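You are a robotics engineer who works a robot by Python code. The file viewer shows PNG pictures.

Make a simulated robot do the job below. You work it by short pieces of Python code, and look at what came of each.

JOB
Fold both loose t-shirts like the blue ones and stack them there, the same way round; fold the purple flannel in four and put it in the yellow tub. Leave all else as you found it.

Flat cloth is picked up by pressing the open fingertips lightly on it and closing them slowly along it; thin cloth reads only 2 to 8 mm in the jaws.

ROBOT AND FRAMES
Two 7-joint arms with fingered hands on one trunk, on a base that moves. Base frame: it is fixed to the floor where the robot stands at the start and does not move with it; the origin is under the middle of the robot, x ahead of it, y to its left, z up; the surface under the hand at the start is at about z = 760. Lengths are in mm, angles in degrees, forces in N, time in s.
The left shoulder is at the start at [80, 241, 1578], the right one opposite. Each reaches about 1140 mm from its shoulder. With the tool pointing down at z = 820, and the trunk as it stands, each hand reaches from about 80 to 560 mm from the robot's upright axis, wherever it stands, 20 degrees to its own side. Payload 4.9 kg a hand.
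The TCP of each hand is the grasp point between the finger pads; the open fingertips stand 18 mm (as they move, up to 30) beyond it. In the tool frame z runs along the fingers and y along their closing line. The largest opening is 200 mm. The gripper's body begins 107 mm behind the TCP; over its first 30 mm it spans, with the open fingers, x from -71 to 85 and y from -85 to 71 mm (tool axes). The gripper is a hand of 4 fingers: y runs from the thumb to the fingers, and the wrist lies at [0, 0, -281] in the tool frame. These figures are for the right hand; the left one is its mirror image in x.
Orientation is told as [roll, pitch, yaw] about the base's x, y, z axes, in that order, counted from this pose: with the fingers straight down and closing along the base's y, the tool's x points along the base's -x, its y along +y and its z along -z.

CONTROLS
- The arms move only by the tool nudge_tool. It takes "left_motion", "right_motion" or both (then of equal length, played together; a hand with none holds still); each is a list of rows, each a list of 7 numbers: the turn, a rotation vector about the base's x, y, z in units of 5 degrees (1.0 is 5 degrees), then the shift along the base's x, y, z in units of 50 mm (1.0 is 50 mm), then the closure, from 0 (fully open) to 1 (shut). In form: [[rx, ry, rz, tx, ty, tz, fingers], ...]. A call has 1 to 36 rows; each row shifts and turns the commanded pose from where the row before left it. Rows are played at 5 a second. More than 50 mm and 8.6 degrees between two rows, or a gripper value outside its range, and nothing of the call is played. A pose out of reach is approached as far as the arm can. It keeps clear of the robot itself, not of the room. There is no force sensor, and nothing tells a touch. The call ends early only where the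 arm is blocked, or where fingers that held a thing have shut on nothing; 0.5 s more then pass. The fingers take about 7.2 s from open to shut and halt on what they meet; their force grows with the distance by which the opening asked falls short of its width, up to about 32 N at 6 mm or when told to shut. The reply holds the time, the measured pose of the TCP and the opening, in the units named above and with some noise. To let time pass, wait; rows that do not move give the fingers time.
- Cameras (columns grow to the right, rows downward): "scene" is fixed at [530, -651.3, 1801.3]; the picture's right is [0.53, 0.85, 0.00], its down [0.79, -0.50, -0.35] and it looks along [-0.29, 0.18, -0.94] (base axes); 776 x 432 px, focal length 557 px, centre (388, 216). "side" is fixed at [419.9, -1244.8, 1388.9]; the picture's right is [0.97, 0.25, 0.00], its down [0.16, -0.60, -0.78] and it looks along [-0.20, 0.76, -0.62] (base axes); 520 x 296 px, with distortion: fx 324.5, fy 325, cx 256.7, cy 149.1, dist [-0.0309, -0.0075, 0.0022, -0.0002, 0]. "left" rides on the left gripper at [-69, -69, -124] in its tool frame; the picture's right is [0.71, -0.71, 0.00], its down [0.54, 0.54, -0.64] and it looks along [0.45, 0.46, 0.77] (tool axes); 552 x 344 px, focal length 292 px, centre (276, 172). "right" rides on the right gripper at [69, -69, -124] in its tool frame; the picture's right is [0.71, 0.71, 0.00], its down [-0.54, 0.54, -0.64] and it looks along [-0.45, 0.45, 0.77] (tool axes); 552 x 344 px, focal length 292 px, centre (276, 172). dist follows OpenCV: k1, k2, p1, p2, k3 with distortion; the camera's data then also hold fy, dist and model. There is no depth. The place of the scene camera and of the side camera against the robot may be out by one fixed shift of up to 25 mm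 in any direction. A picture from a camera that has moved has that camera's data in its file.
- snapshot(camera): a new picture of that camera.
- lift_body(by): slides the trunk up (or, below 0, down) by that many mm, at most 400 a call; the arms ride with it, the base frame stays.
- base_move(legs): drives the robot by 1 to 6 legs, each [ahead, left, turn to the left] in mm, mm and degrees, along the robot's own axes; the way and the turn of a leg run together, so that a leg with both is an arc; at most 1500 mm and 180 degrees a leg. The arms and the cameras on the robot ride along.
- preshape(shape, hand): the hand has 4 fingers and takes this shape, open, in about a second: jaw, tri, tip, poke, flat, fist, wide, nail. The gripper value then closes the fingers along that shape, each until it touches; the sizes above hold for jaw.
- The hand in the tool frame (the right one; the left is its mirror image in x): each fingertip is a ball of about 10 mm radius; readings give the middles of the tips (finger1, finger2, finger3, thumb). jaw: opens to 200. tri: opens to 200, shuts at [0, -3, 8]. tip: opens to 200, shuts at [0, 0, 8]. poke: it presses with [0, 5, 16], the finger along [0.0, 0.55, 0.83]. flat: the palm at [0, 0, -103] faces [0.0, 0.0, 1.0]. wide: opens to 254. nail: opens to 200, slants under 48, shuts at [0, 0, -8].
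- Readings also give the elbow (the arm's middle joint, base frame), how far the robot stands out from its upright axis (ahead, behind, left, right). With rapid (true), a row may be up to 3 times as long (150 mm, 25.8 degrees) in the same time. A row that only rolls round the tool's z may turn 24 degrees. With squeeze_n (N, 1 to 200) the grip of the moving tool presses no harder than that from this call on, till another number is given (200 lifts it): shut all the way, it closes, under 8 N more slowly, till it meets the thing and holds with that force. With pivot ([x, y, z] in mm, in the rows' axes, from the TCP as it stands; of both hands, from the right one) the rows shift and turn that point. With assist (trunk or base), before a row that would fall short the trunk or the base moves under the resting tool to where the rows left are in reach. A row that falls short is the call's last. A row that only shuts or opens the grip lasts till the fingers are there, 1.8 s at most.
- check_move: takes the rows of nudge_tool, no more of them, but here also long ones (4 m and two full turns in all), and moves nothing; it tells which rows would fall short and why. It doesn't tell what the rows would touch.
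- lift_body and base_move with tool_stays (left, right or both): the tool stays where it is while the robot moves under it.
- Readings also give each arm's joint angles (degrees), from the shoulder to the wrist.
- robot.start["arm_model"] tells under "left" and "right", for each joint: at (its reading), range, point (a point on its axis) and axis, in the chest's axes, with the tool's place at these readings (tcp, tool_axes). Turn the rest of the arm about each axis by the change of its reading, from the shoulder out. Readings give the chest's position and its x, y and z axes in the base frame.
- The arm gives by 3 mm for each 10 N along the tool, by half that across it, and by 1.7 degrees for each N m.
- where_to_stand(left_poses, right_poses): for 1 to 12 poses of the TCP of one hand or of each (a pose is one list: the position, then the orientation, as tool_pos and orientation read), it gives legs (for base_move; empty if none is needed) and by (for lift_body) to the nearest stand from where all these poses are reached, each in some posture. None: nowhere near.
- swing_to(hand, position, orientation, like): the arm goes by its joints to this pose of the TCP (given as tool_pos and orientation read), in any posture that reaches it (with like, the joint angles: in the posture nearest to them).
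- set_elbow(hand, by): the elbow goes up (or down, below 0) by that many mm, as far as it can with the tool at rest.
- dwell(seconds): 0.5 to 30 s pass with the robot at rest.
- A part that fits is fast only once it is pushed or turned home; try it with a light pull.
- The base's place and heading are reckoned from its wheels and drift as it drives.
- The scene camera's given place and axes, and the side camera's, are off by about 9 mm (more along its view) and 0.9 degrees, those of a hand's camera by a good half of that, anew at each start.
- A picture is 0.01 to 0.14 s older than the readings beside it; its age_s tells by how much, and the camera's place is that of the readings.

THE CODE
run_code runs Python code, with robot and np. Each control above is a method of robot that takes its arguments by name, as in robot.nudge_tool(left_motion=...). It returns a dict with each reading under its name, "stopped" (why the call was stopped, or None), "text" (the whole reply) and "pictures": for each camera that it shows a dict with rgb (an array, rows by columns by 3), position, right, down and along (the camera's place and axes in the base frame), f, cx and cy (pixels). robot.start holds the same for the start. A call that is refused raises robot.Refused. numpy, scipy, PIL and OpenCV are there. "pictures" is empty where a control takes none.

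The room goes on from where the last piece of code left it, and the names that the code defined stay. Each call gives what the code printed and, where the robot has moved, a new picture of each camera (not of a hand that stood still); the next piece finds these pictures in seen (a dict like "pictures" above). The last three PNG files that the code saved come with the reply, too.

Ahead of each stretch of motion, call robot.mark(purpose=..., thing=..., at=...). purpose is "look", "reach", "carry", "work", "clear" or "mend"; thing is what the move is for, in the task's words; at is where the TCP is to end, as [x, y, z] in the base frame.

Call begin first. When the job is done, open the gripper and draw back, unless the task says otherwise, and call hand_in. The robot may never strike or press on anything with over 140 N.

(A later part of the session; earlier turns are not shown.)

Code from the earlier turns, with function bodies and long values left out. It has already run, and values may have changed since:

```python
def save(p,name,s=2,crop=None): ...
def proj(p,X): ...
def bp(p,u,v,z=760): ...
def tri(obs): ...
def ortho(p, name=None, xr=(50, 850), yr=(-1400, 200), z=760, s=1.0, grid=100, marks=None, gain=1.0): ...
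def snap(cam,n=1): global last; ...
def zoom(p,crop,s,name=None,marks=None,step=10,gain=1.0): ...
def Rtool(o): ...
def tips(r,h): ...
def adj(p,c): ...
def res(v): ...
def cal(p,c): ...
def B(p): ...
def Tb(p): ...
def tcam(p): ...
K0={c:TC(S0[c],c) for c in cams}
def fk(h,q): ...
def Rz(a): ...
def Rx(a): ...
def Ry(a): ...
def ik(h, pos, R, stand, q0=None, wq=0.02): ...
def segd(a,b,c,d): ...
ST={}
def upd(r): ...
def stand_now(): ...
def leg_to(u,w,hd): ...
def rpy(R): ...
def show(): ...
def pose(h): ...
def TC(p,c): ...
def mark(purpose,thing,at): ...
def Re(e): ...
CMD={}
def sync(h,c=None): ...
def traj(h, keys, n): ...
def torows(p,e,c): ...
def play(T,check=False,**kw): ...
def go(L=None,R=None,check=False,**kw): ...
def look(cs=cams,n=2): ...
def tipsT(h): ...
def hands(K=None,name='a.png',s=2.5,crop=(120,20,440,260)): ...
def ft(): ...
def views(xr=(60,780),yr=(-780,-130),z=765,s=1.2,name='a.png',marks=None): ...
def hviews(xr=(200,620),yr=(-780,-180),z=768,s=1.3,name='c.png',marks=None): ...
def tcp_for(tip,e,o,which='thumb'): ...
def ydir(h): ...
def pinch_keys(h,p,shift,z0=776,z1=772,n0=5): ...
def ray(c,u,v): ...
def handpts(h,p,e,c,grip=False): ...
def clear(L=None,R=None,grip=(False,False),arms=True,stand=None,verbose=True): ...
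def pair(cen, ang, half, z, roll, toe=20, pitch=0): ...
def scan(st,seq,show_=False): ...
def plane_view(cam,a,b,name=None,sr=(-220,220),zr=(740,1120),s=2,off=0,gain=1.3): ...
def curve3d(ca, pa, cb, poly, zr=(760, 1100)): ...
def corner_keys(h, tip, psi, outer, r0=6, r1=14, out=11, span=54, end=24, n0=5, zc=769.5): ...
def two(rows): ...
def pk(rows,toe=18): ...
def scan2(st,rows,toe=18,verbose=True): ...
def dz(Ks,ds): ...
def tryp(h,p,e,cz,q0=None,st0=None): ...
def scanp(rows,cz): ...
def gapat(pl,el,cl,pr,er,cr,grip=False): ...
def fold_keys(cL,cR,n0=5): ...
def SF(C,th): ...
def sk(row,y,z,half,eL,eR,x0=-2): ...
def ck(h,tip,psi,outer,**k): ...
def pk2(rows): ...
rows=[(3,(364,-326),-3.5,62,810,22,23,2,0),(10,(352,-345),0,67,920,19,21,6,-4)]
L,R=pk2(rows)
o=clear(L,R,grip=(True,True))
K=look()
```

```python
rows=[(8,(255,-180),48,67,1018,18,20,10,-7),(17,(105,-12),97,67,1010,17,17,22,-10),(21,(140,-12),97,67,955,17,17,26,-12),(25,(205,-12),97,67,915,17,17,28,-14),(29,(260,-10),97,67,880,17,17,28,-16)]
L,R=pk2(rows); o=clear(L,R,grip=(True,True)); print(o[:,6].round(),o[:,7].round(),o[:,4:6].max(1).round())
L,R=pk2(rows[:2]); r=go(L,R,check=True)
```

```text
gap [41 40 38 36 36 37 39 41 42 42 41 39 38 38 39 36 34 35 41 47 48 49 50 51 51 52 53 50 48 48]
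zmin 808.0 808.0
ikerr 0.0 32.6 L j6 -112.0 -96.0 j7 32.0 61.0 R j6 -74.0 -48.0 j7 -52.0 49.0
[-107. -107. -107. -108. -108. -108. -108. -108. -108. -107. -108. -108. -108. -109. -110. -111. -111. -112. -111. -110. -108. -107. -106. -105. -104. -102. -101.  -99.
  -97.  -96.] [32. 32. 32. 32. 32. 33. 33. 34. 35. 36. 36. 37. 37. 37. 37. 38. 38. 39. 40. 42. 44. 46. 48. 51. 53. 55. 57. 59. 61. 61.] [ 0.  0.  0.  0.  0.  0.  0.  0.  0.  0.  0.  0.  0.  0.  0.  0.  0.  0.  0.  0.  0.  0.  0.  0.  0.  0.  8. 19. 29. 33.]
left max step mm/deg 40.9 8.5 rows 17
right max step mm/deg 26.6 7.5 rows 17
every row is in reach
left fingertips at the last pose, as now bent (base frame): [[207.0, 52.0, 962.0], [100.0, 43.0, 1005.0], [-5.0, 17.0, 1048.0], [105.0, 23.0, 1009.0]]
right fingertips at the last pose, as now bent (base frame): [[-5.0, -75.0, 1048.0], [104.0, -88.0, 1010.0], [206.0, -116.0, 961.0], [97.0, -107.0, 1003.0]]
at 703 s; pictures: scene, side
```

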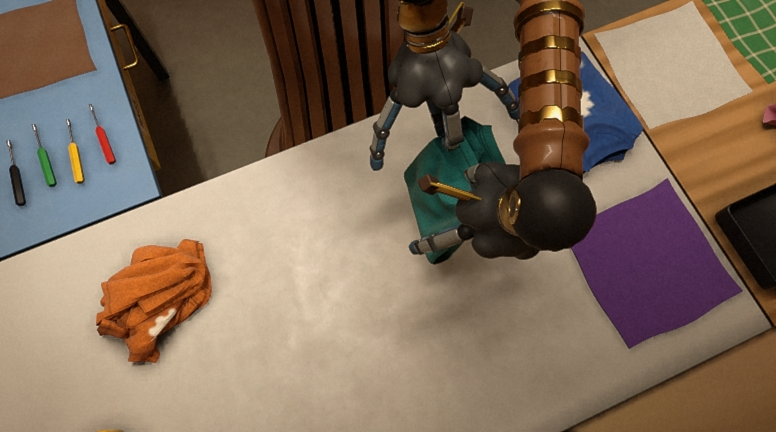

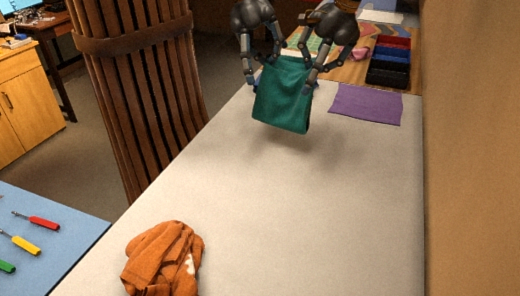

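```python
rows=[(9,(255,-180),48,67,1018,18,20,10,-7),(19,(105,-12),97,67,1006,17,17,22,-10)]
L,R=pk2(rows); mark('carry','green t-shirt',(97,54,1006)); r=go(L,R)
K=look(); hands(K,'b.png',s=1.5,crop=(0,0,552,344)); zoom(K['side'],(200,0,400,180),5,'c.png',gain=1.4); zoom(K['scene'],(440,0,740,270),3.5,'a.png',gain=1.4)
```

```text
left max step mm/deg 36.6 7.6 rows 19
right max step mm/deg 24.0 6.7 rows 19
left err [-0.3  0.7  0.1]
right err [0.8 0.6 0.2]
left T [  96.6   55.2 1006.1] rpy [-17.1  22.2  17.1] w 16.8 q [-14. -46.  46.  99.  50. -90.  86.] elb [-165.    4. 1448.]
right T [ 114.   -77.9 1006.2] rpy [17.  22.1 -3.3] w 16.0 q [-49.  12. -35.  73.  34. -74. -21.] elb [  50. -545. 1349.]
t 712.5 stand [ -54.3 -382.2  -14.9 1779.4] stopped None
at 713 s; pictures: scene, right, left, side, b.png, c.png, a.png
```

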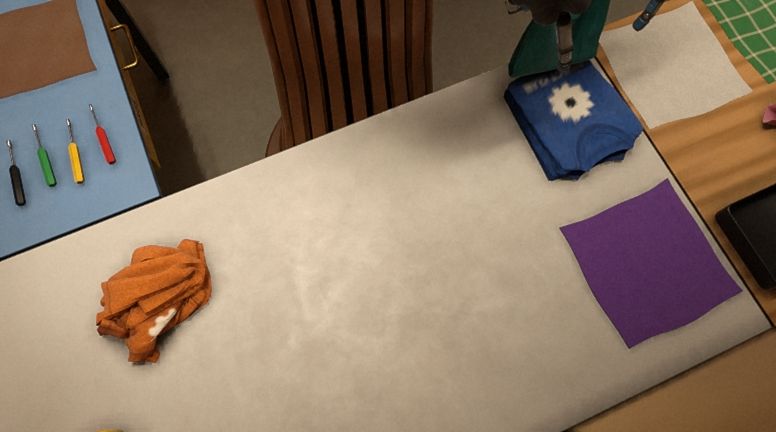

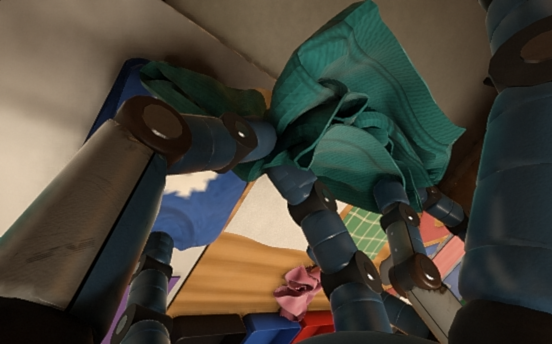

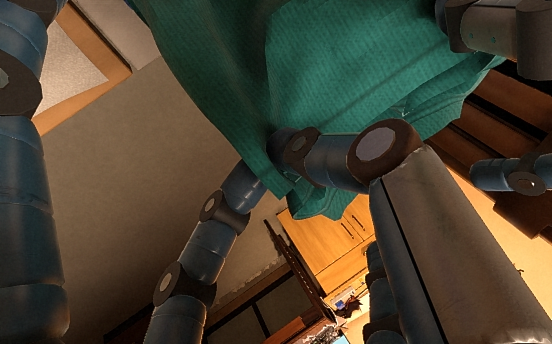

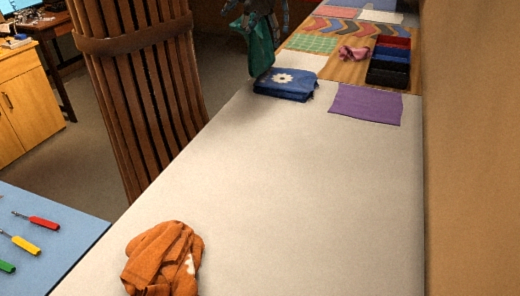

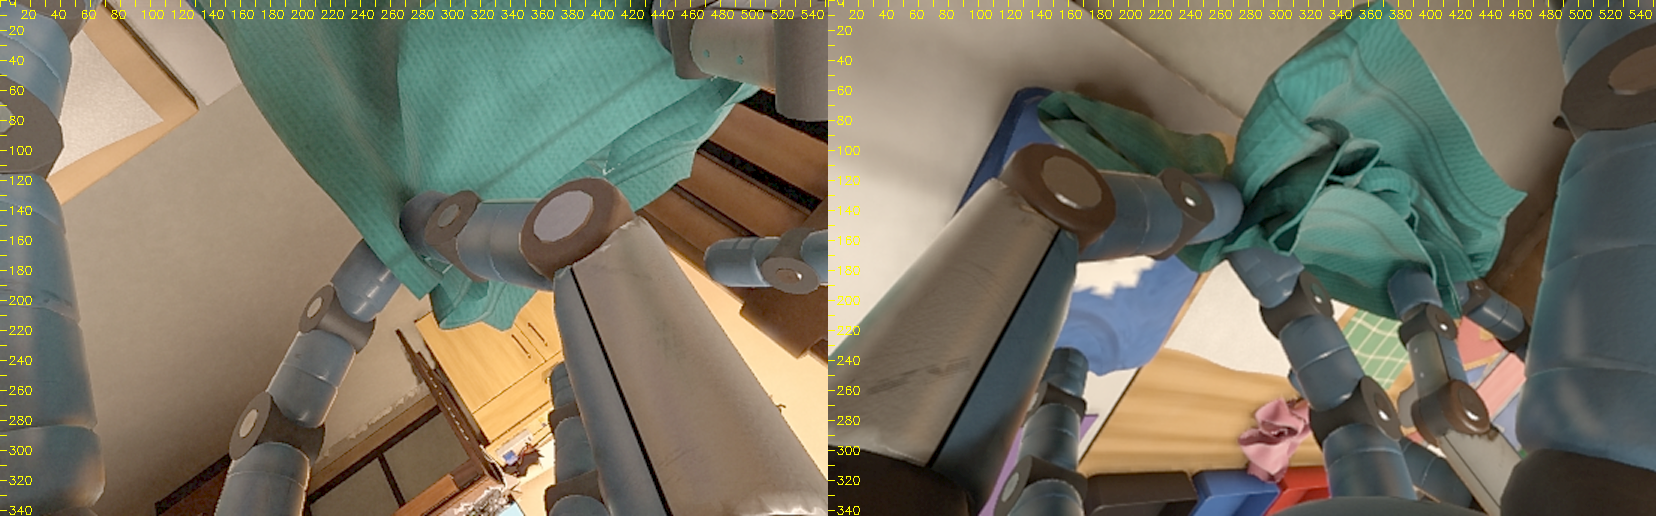

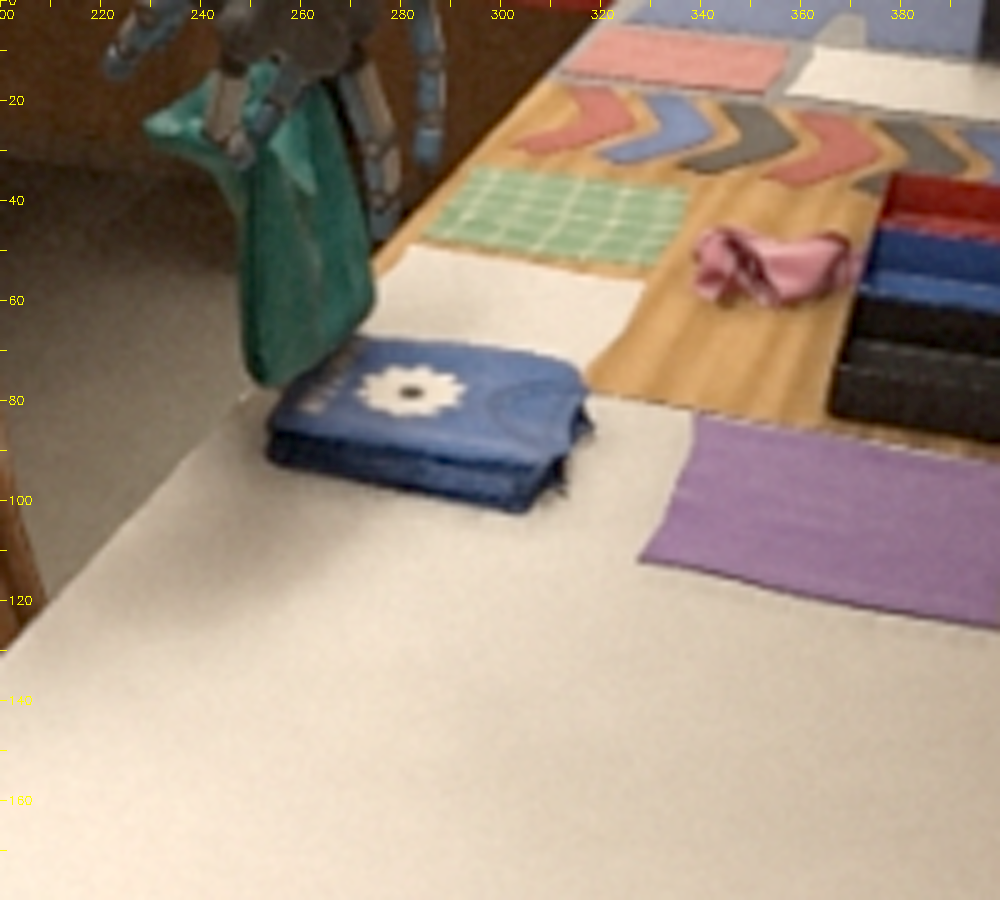

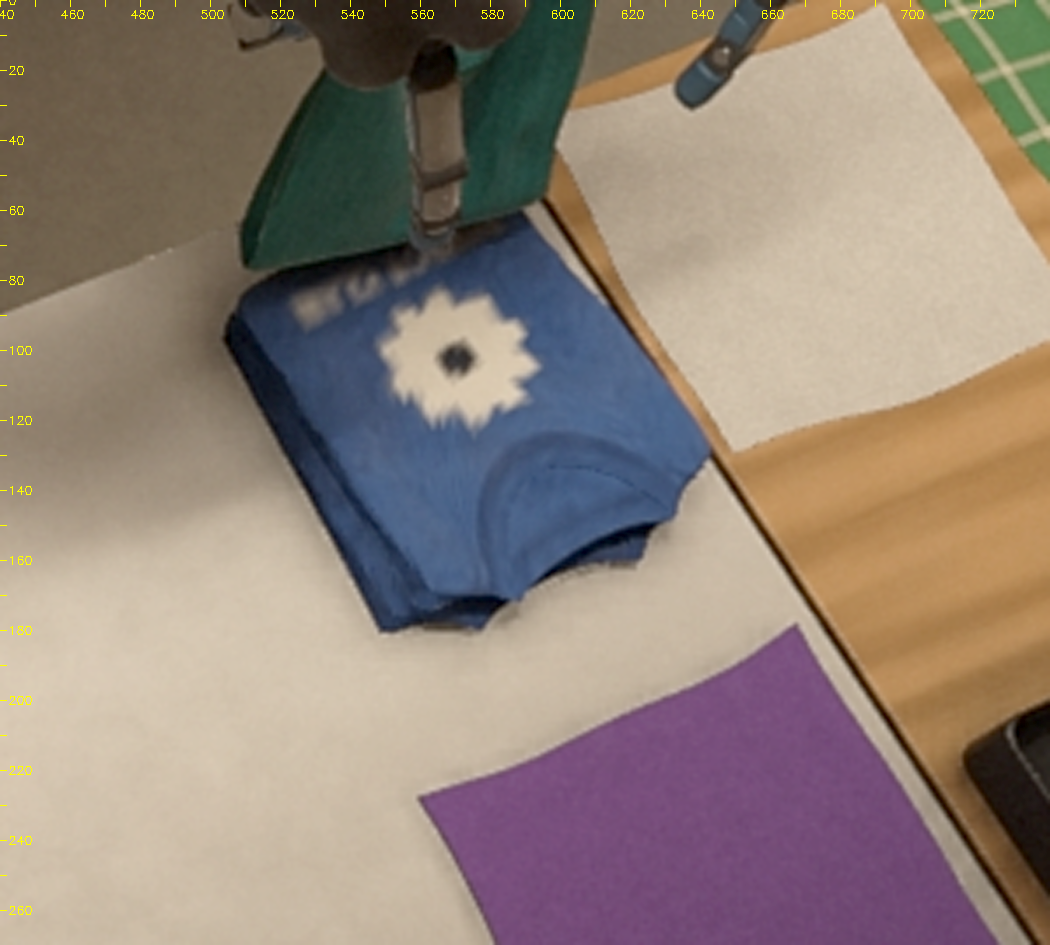

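```python
print(tri([(K['side'],252,76),(K['scene'],511,75),(K['right'],146,72)]))
print(tri([(K['side'],273,61),(K['scene'],594,56)]))
for z in (790,):
    print([bp(K['scene'],u,v,z)[:2].round() for u,v in [(507,87),(589,61),(642,130),(633,147),(588,171),(562,169),(570,102)]])
print([bp(K['scene'],u,v,770)[:2].round() for u,v in [(504,96),(549,180),(578,179),(622,159)]])
rows=[(4,(140,-12),97,67,955,17,17,26,-12),(8,(195,-12),97,67,920,17,17,28,-14)]
L,R=pk2(rows); o=clear(L,R,grip=(True,True))
```

```text
(array([ 133.7, -112.8,  828.8]), [2.1660029991312166, 2.7722274535089877, 1.4755426125794])
(array([159.2,  62.1, 826.2]), [3.222565999385212, 3.2225659993852416])
[array([ 139., -117.]), array([152.,  70.]), array([336.,  86.]), array([361.,  50.]), array([371., -58.]), array([ 347., -103.]), array([222., -15.])]
[array([ 146., -123.]), array([ 352., -129.]), array([373., -75.]), array([370.,  28.])]
gap [45 45 46 48 49 50 51 52 52]
zmin 848.0 848.0
ikerr 0.0 0.0 L j6 -90.0 -90.0 j7 85.0 87.0 R j6 -73.0 -59.0 j7 -41.0 -20.0
at 713 s; pictures: none, as the robot has not moved
```

```python
rows=[(3,(110,-12),97,67,970,17,17,24,-11),(6,(150,-12),97,67,938,17,17,26,-12),(9,(195,-12),97,67,915,17,17,28,-14)]
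L,R=pk2(rows); o=clear(L,R,grip=(True,True))
mark('carry','green t-shirt',(187,54,915)); r=go(L,R)
K=look(); zoom(K['side'],(200,0,400,180),5,'c.png',gain=1.4); zoom(K['scene'],(440,0,740,270),3.5,'a.png',gain=1.4)
```

```text
gap [45 45 46 47 47 48 49 50 51 52]
zmin 843.0 843.0
ikerr 0.0 0.0 L j6 -90.0 -88.0 j7 85.0 87.0 R j6 -73.0 -57.0 j7 -42.0 -20.0
left max step mm/deg 20.6 1.2 rows 9
right max step mm/deg 20.6 1.2 rows 9
left err [-0.3  0.5  0.8]
right err [0.7 0.1 0.4]
left T [186.5  55.  915.8] rpy [-16.9  27.8  21.3] w 16.8 q [-32. -31.  60.  74.  46. -90.  88.] elb [ -34.   10. 1385.]
right T [203.8 -78.4 915.4] rpy [17.  28.1 -6.9] w 16.0 q [-56.  30. -29.  30.  55. -59. -42.] elb [ 136. -453. 1410.]
t 715.5 stand [ -54.4 -382.2  -14.9 1779.8] stopped None
at 716 s; pictures: scene, right, left, side, c.png, a.png
```

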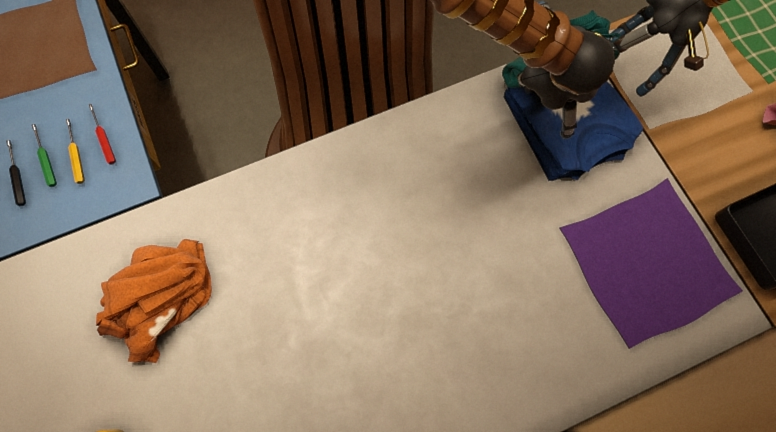

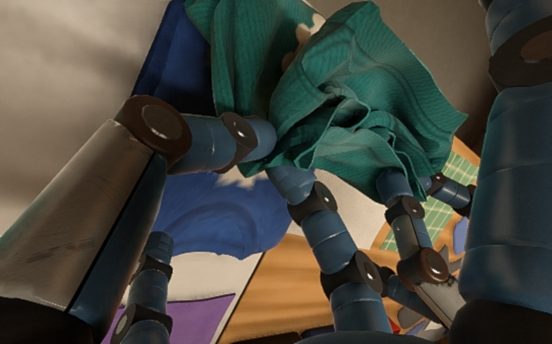

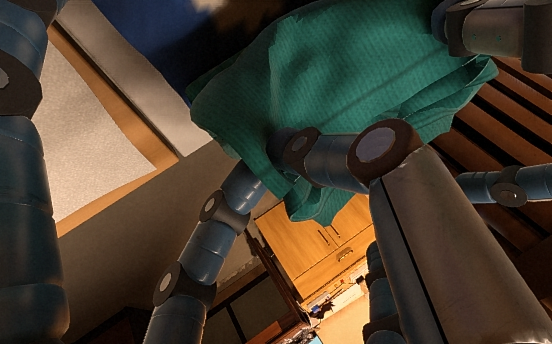

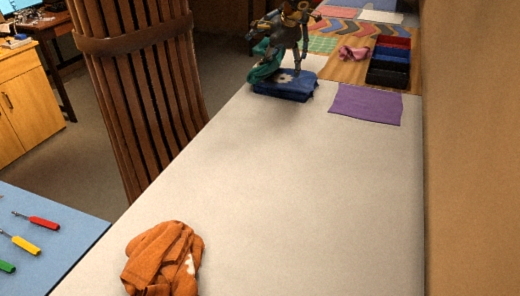

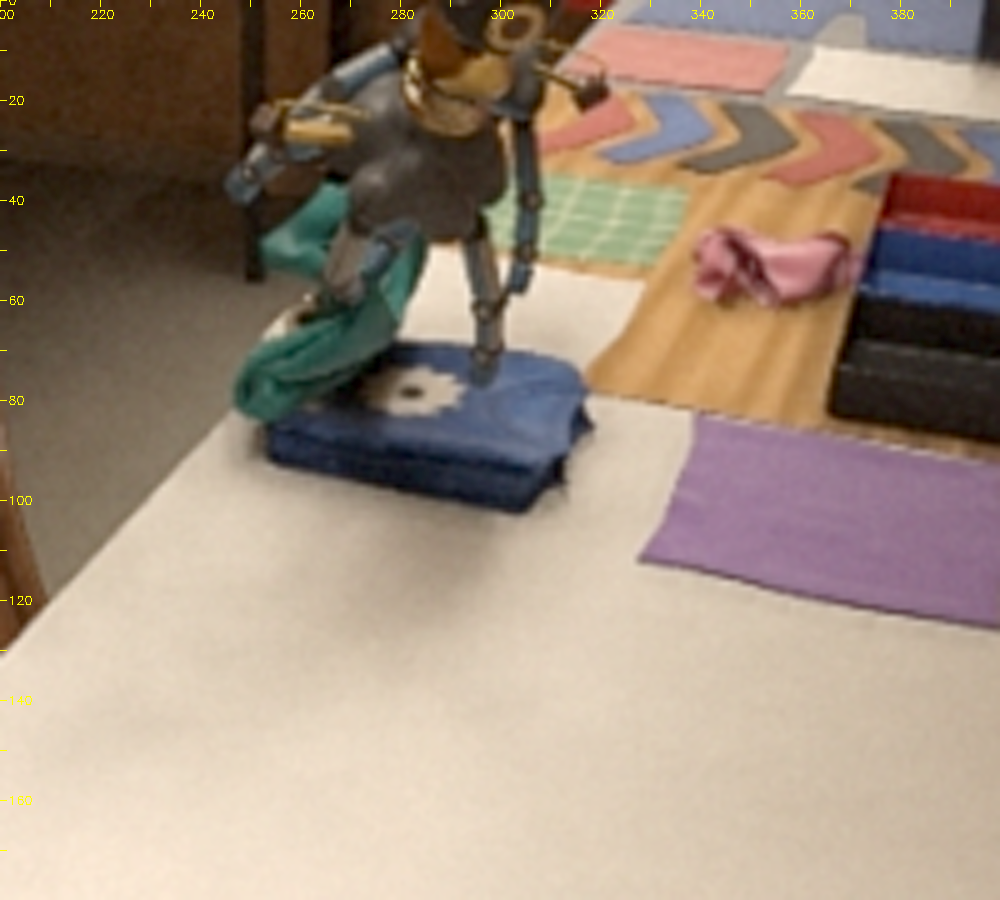

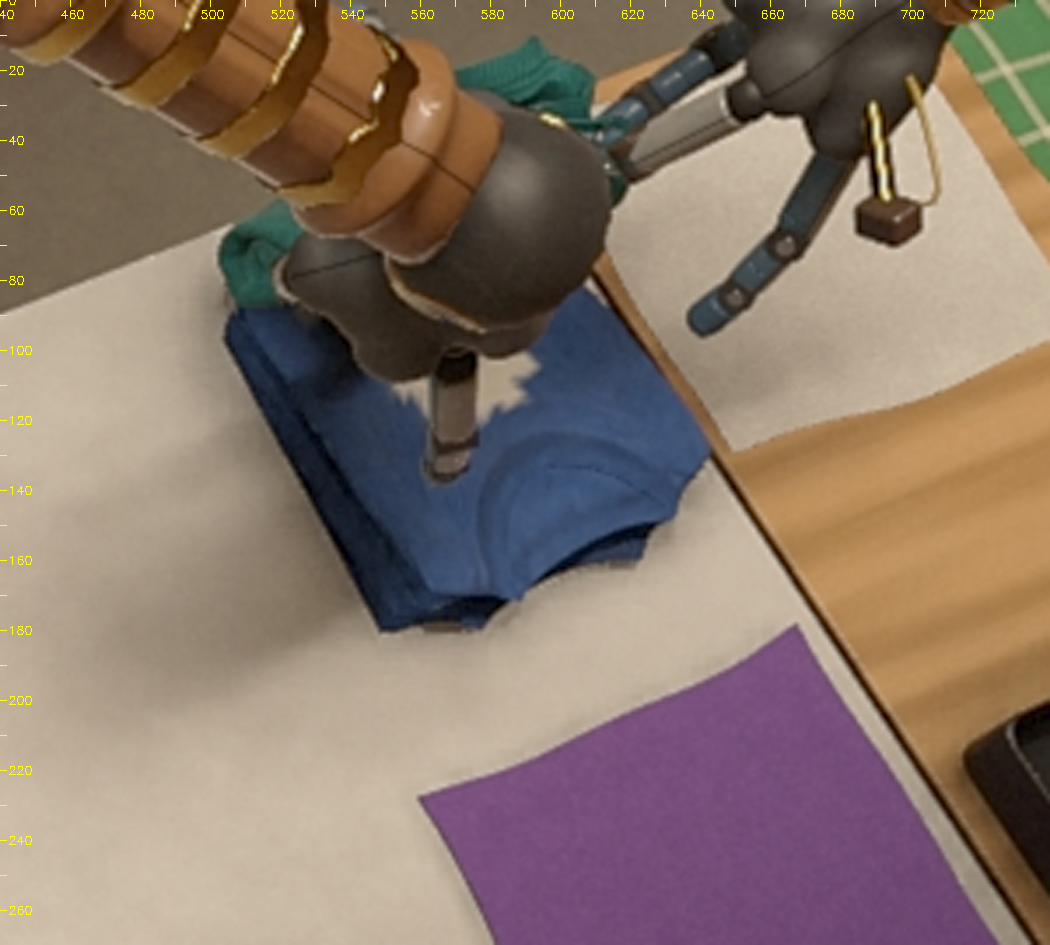

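```python
mark('carry','green t-shirt',(292,55,856))
upd(robot.lift_body(by=-120,tool_stays='both')); show()
print(pose('left')[0]-CMD['left']['p'],pose('right')[0]-CMD['right']['p'])
sync('left'); sync('right')
rows=[(4,(250,-12),97,67,890,17,17,29,-15),(9,(300,-11),97,67,856,17,17,30,-16)]
L,R=pk2(rows); o=clear(L,R,grip=(True,True))
if o[:,1].min()>5 and o[:,4:6].max()<2:
    r=go(L,R)
K=look(); zoom(K['side'],(200,0,400,180),5,'c.png',gain=1.4); zoom(K['scene'],(440,0,740,270),3.5,'a.png',gain=1.4)
```

```text
left T [187.3  55.  915.8] rpy [-17.2  28.1  21.1] w 16.8 q [ -26.  -38.   57.   95.   50. -102.   96.] elb [ -87.   23. 1295.]
right T [204.4 -77.5 916.2] rpy [16.9 28.  -7. ] w 16.0 q [-45.  20. -32.  65.  43. -78. -25.] elb [ 107. -524. 1254.]
t 718.1 stand [ -54.3 -382.2  -14.9 1663. ] stopped None
[0.5 0.5 0.8] [1.2 1.  1.2]
gap [52 52 53 53 52 51 50 49 49 49]
zmin 780.0 780.0
ikerr 0.0 3.5 L j6 -102.0 -98.0 j7 95.0 96.0 R j6 -77.0 -61.0 j7 -51.0 -25.0
at 719 s; pictures: scene, side, c.png, a.png
```

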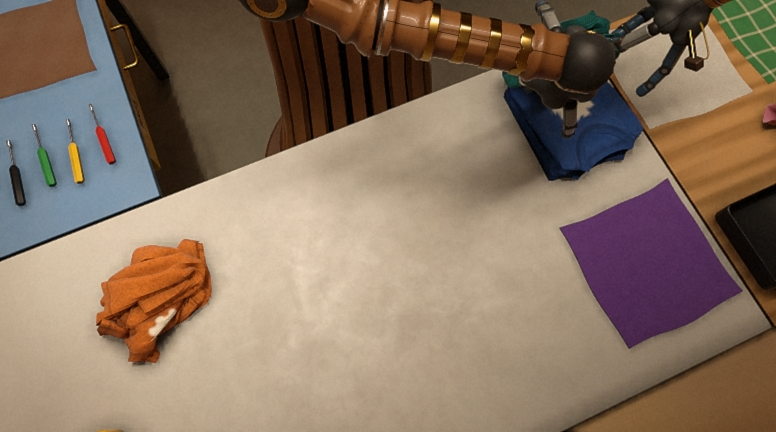

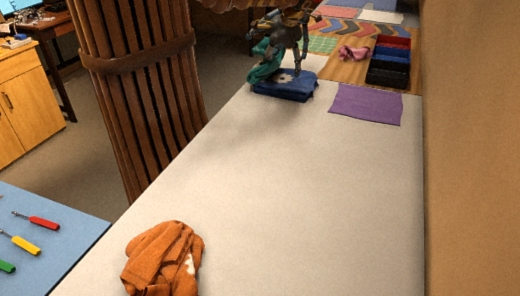

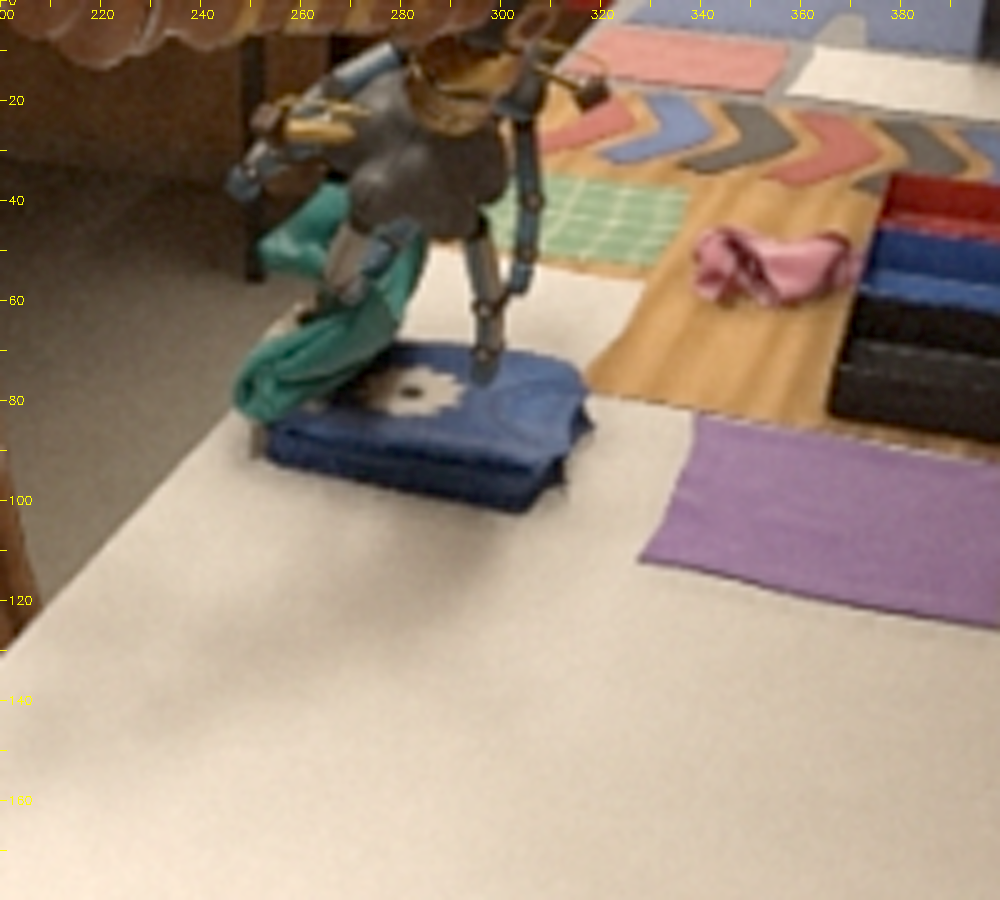

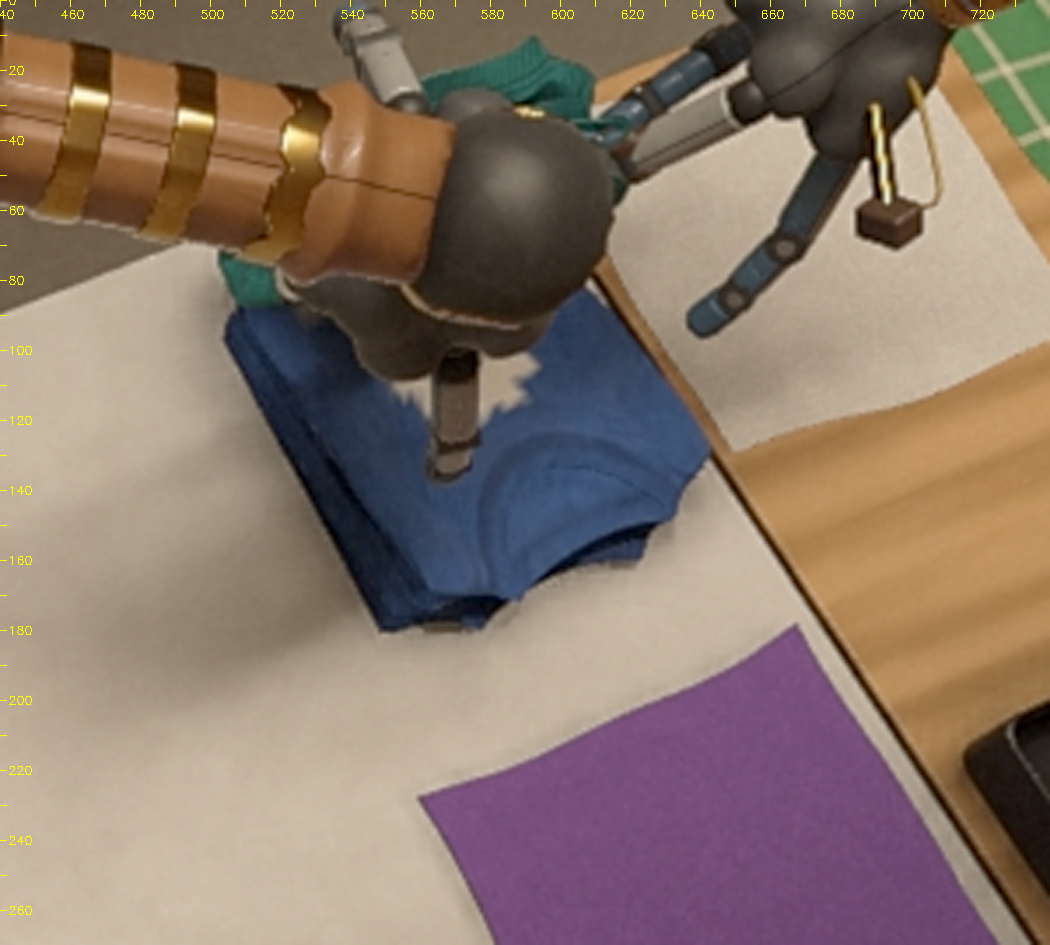

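```python
rows=[(4,(250,-12),97,67,890,17,15,28,-15),(9,(298,-11),97,68,860,17,12,28,-16)]
L,R=pk2(rows); o=clear(L,R,grip=(True,True))
if o[:,1].min()>5 and o[:,4:6].max()<2:
    r=go(L,R)
K=look(); zoom(K['side'],(220,0,380,130),6,'c.png',gain=1.4); zoom(K['scene'],(440,0,740,270),3.5,'a.png',gain=1.4)
```

```text
gap [52 52 52 52 51 51 50 50 50 50]
zmin 788.0 787.0
ikerr 0.0 4.6 L j6 -102.0 -97.0 j7 95.0 96.0 R j6 -77.0 -63.0 j7 -46.0 -25.0
at 719 s; pictures: c.png, a.png
```

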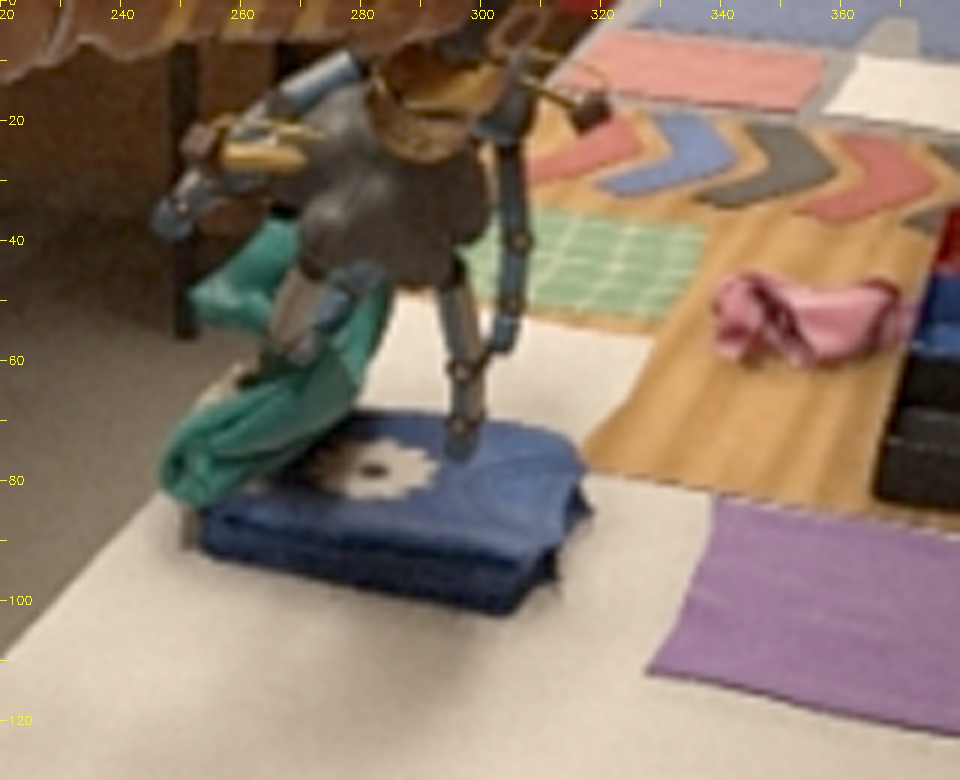

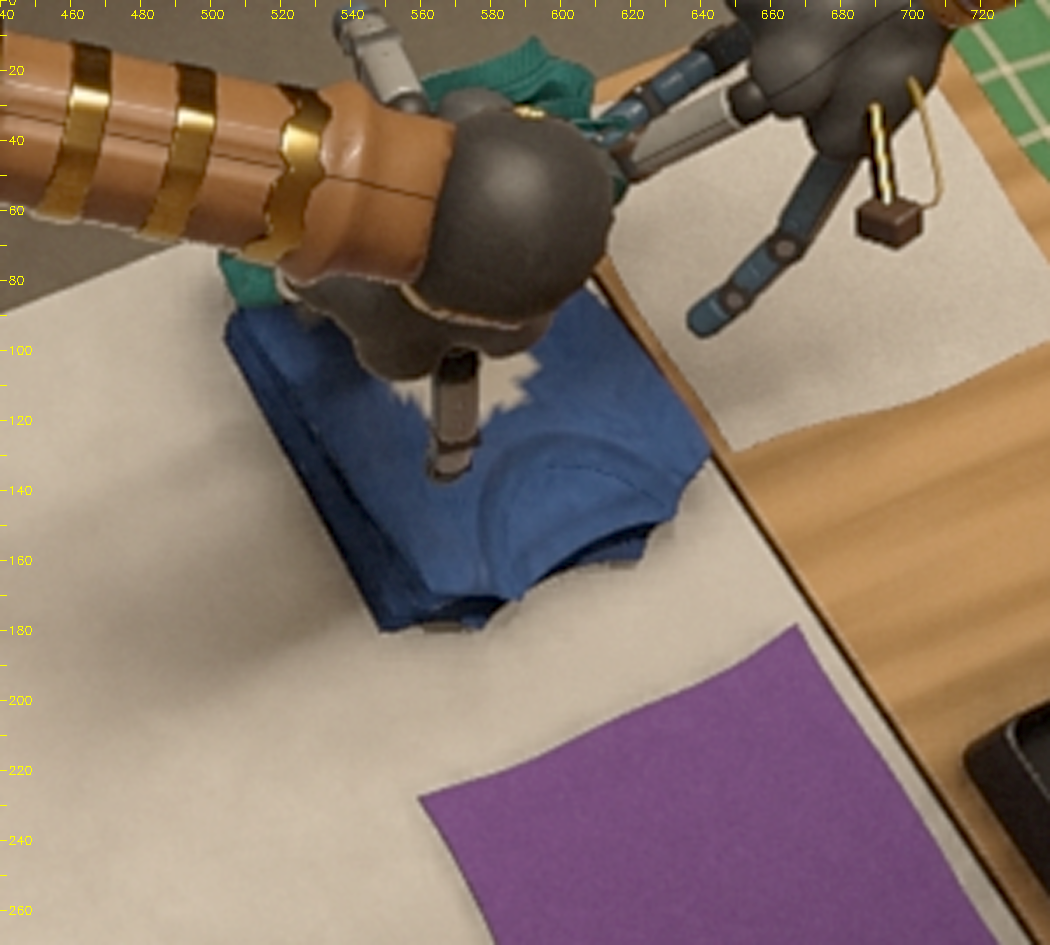

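```python
rows=[(4,(250,-12),97,67,890,17,20,28,-15),(9,(298,-11),97,68,860,17,25,28,-16)]
L,R=pk2(rows); o=clear(L,R,grip=(True,True))
print([j['range'] for j in robot.start['arm_model']['left']['joints']] if 'joints' in robot.start['arm_model']['left'] else robot.start['arm_model']['left'].keys())
if o[:,1].min()>5 and o[:,4:6].max()<2:
    r=go(L,R)
K=look(); zoom(K['side'],(220,0,380,130),6,'c.png',gain=1.4); zoom(K['scene'],(440,0,740,270),3.5,'a.png',gain=1.4)
```

```text
gap [52 53 53 52 51 50 50 49 49 49]
zmin 788.0 788.0
ikerr 0.0 0.0 L j6 -102.0 -97.0 j7 95.0 96.0 R j6 -77.0 -62.0 j7 -44.0 -25.0
dict_keys(['at', 'range', 'point', 'axis', 'slides', 'tcp', 'tool_axes'])
left max step mm/deg 19.9 0.3 rows 9
right max step mm/deg 19.8 1.5 rows 9
left err [-1.3  0.3 -0.8]
right err [-0.   0.1 -0.3]
left T [288.4  56.8 859.2] rpy [-17.   28.   22.8] w 16.8 q [-46. -28.  73.  79.  47. -98.  96.] elb [  19.   27. 1262.]
right T [306.2 -78.4 859.7] rpy [25. 28. -9.] w 16.0 q [-46.  29. -26.  40.  54. -64. -43.] elb [ 160. -493. 1285.]
t 721.4 stand [ -54.3 -382.2  -14.9 1660.2] stopped None
at 722 s; pictures: scene, right, left, side, c.png, a.png
```

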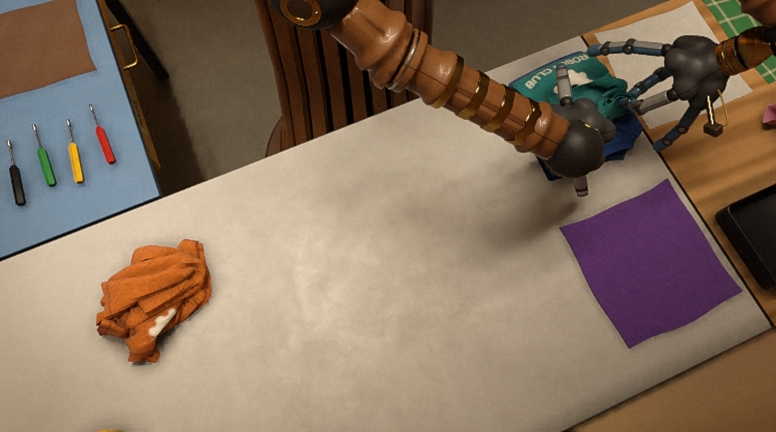

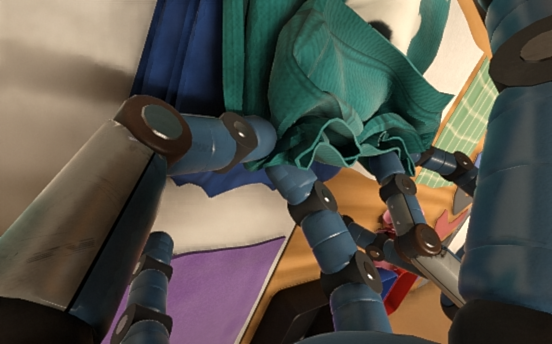

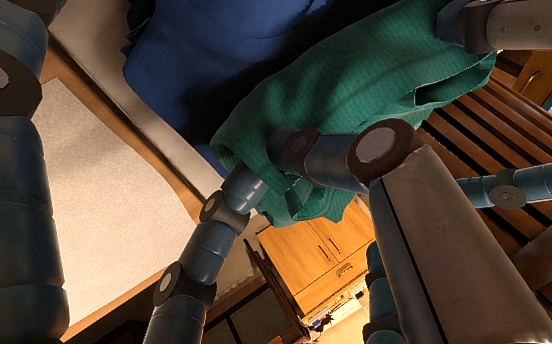

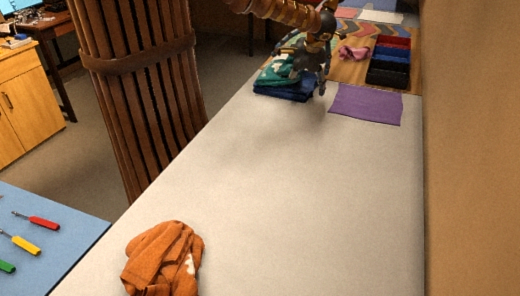

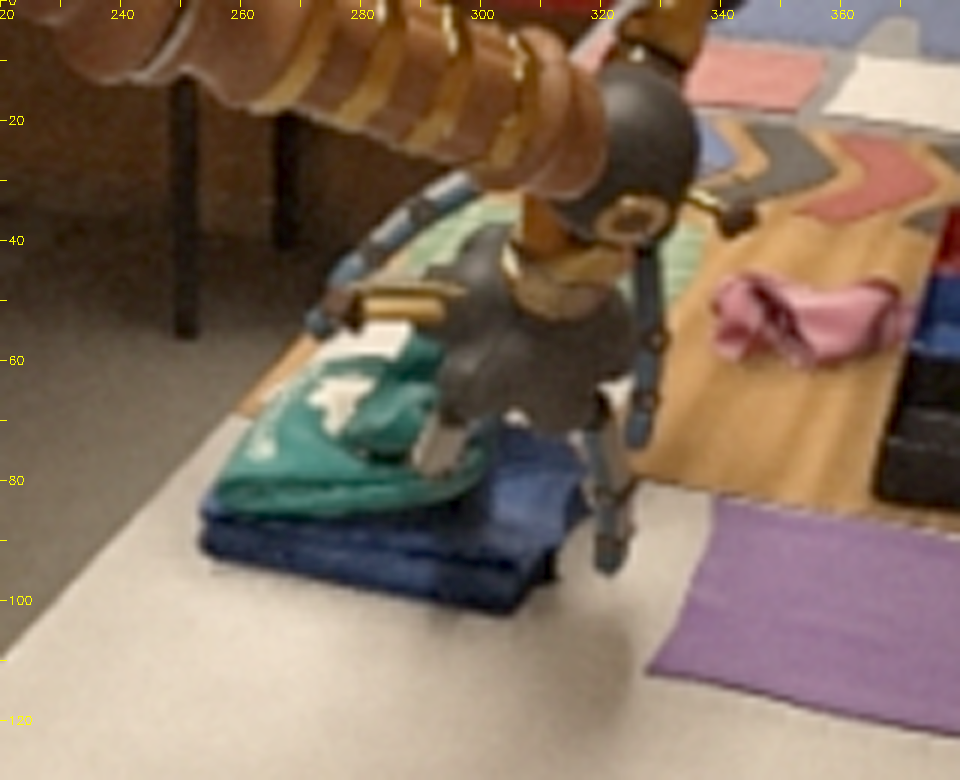

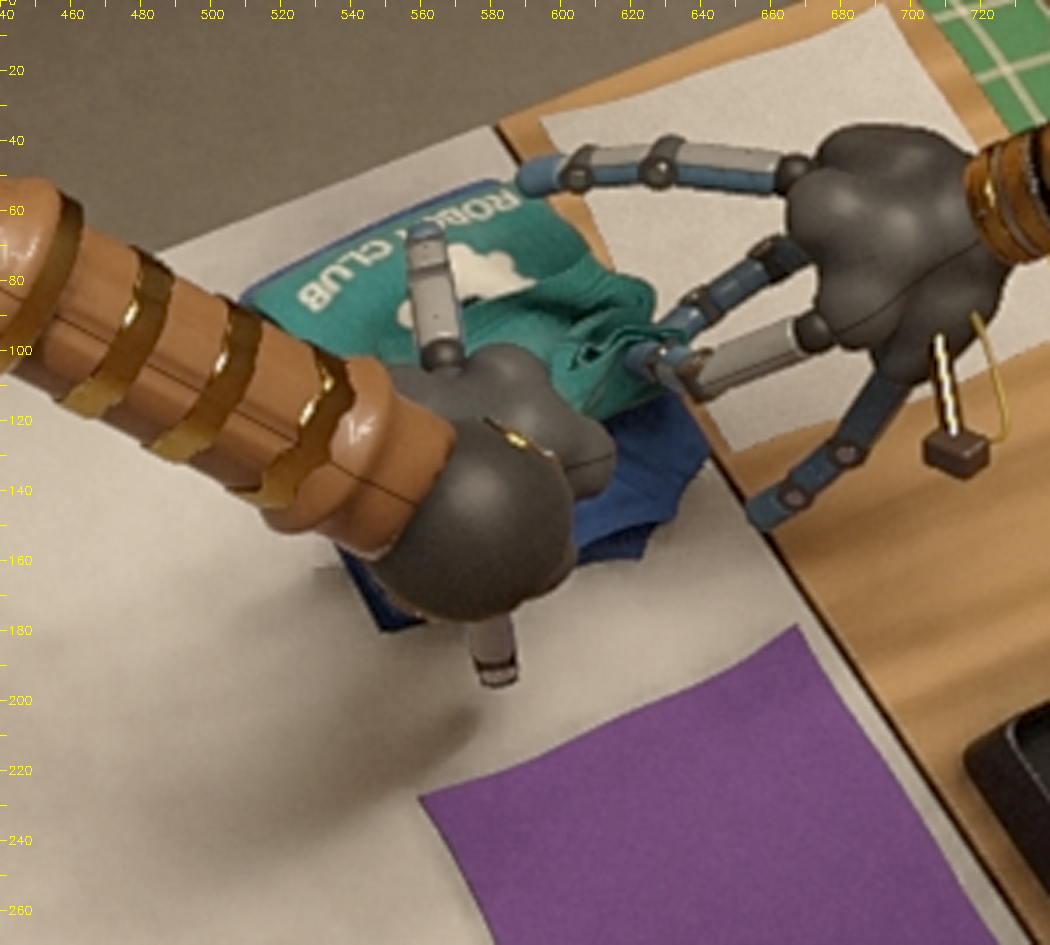

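```python
rows=[(1,(297,-11),97,68,859,17,25,28,-15,0.90),(6,(300,-11),97,57,858,19,25,28,-8,0.76),(12,(342,-8),97,68,876,19,27,22,-8,0.72)]
L,R=pk2(rows); o=clear(L,R,grip=(False,False))
print(robot.start['arm_model']['left']['range'])
if o[:,1].min()>3 and o[:,4:6].max()<2:
    mark('clear','green t-shirt',(334,60,876)); r=go(L,R)
K=look(); zoom(K['side'],(220,0,380,130),6,'c.png',gain=1.4); zoom(K['scene'],(440,0,740,270),3.5,'a.png',gain=1.4)
```

```text
gap [52 53 45 34 22 12  6  6 10 14 19 23 23]
zmin 787.0 787.0
ikerr 0.0 0.5 L j6 -99.0 -97.0 j7 90.0 95.0 R j6 -63.0 -60.0 j7 -61.0 -43.0
[[-107.0, 107.0], [-66.0, 124.0], [-147.0, 147.0], [2.0, 147.0], [-164.0, 164.0], [-115.0, 115.0], [-172.0, 172.0]]
left max step mm/deg 11.0 1.7 rows 12
right max step mm/deg 11.4 1.8 rows 12
left err [-1.5  0.2 -1. ]
right err [-0.3 -0.4 -0.6]
left T [332.2  59.7 875. ] rpy [-18.7  21.8  15.4] w 55.6 q [-50. -29.  76.  81.  47. -97.  91.] elb [  34.   35. 1264.]
right T [350.  -75.9 875.4] rpy [27.  22.  -1.2] w 56.8 q [-46.  34. -28.  36.  54. -64. -52.] elb [ 187. -476. 1308.]
t 724.5 stand [ -54.3 -382.2  -14.9 1660.2] stopped None
at 724 s; pictures: scene, right, left, side, c.png, a.png
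```

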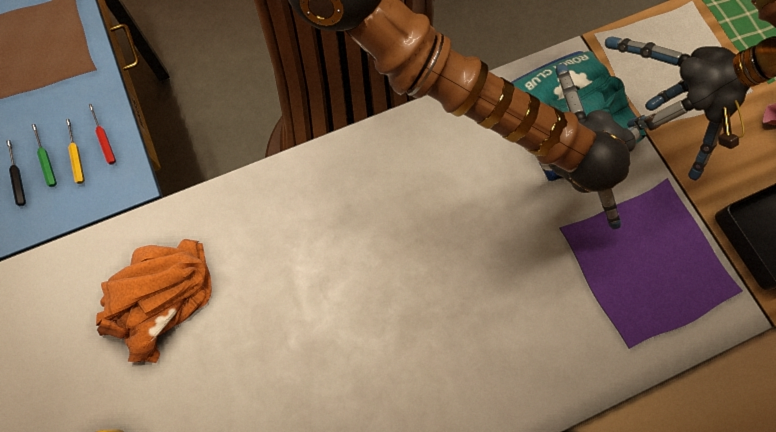

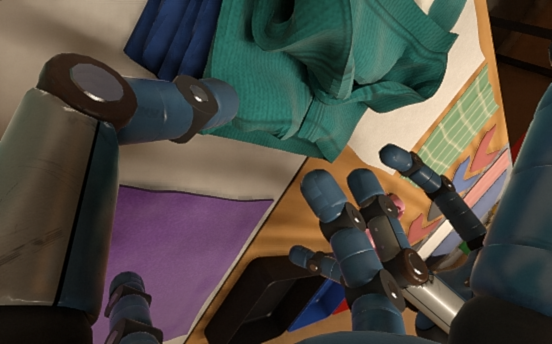

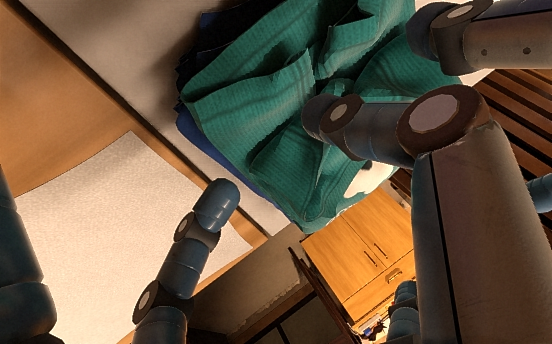

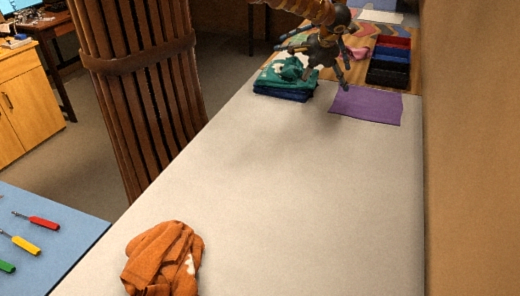

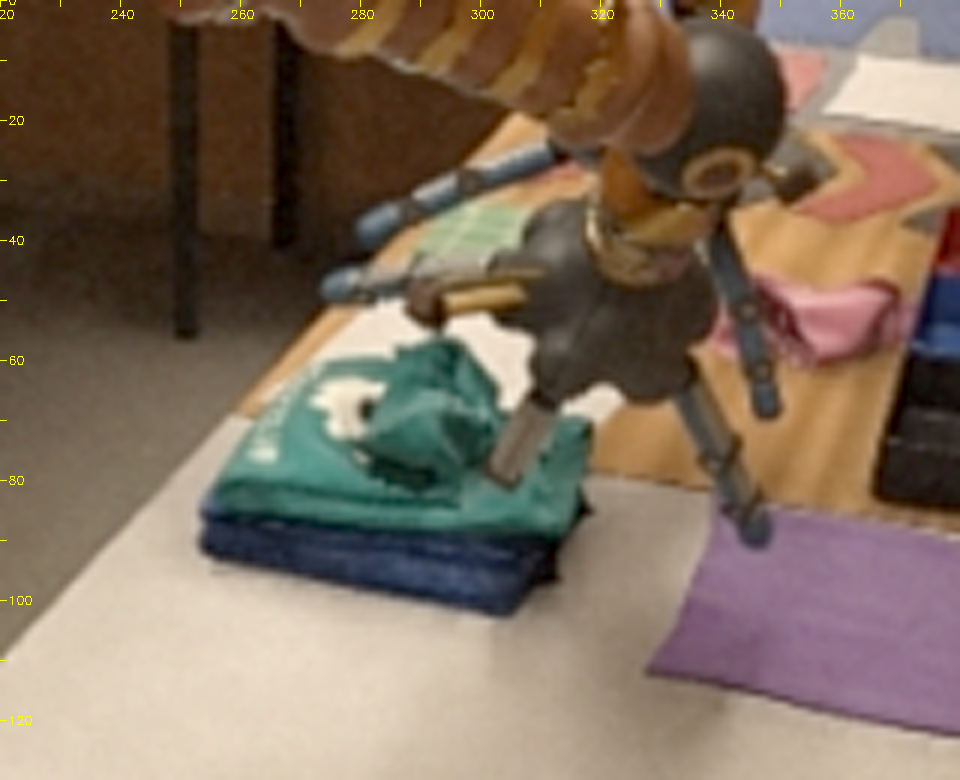

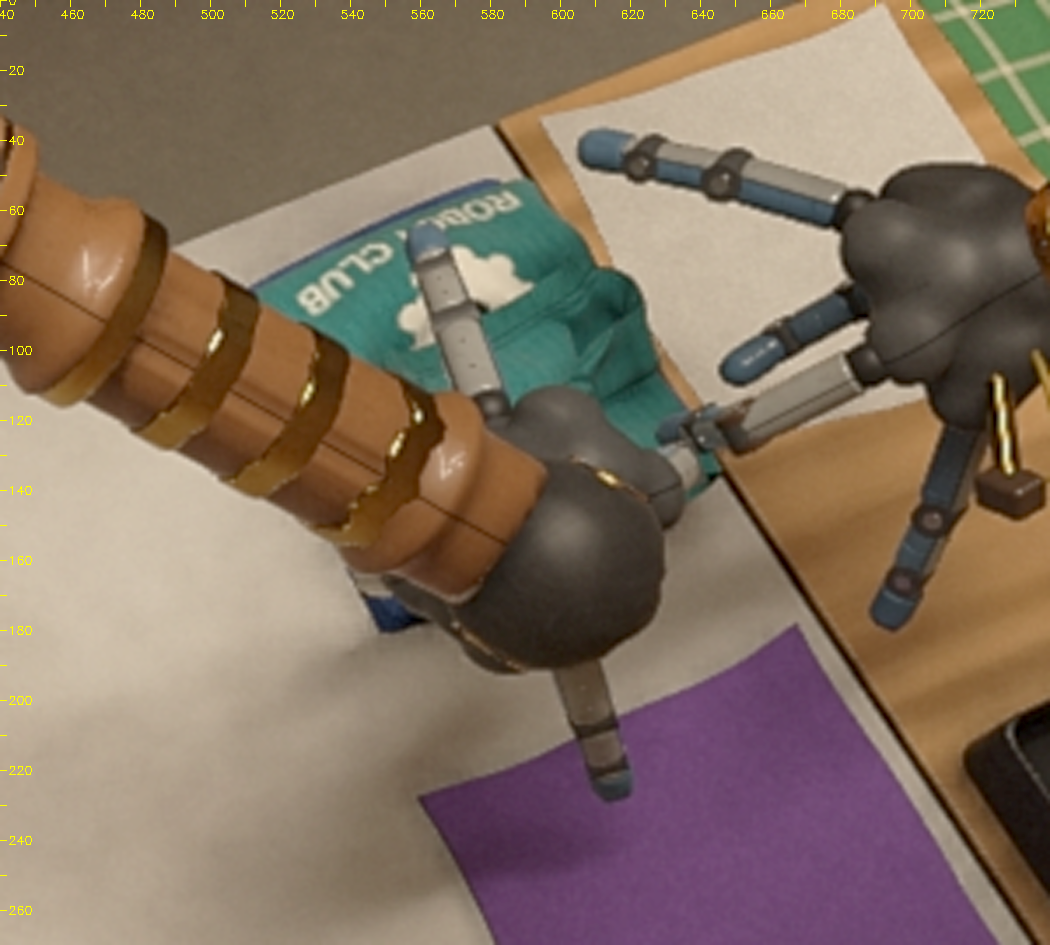

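```python
K=look(n=3)
zoom(K['right'],(180,0,500,200),4,'a.png',gain=1.7); zoom(K['left'],(150,0,470,260),4,'b.png',gain=2); zoom(K['side'],(245,45,325,110),12,'c.png',gain=1.4,step=5)
print(tipsT('left').round(),tipsT('right').round())
```

```text
[[466. 101. 832.]
 [317.  89. 857.]
 [205.  29. 941.]
 [343.  24. 879.]] [[ 219.  -80.  941.]
 [ 354.  -40.  884.]
 [ 490.  -86.  832.]
 [ 340. -106.  853.]]
at 724 s; pictures: a.png, b.png, c.png
```

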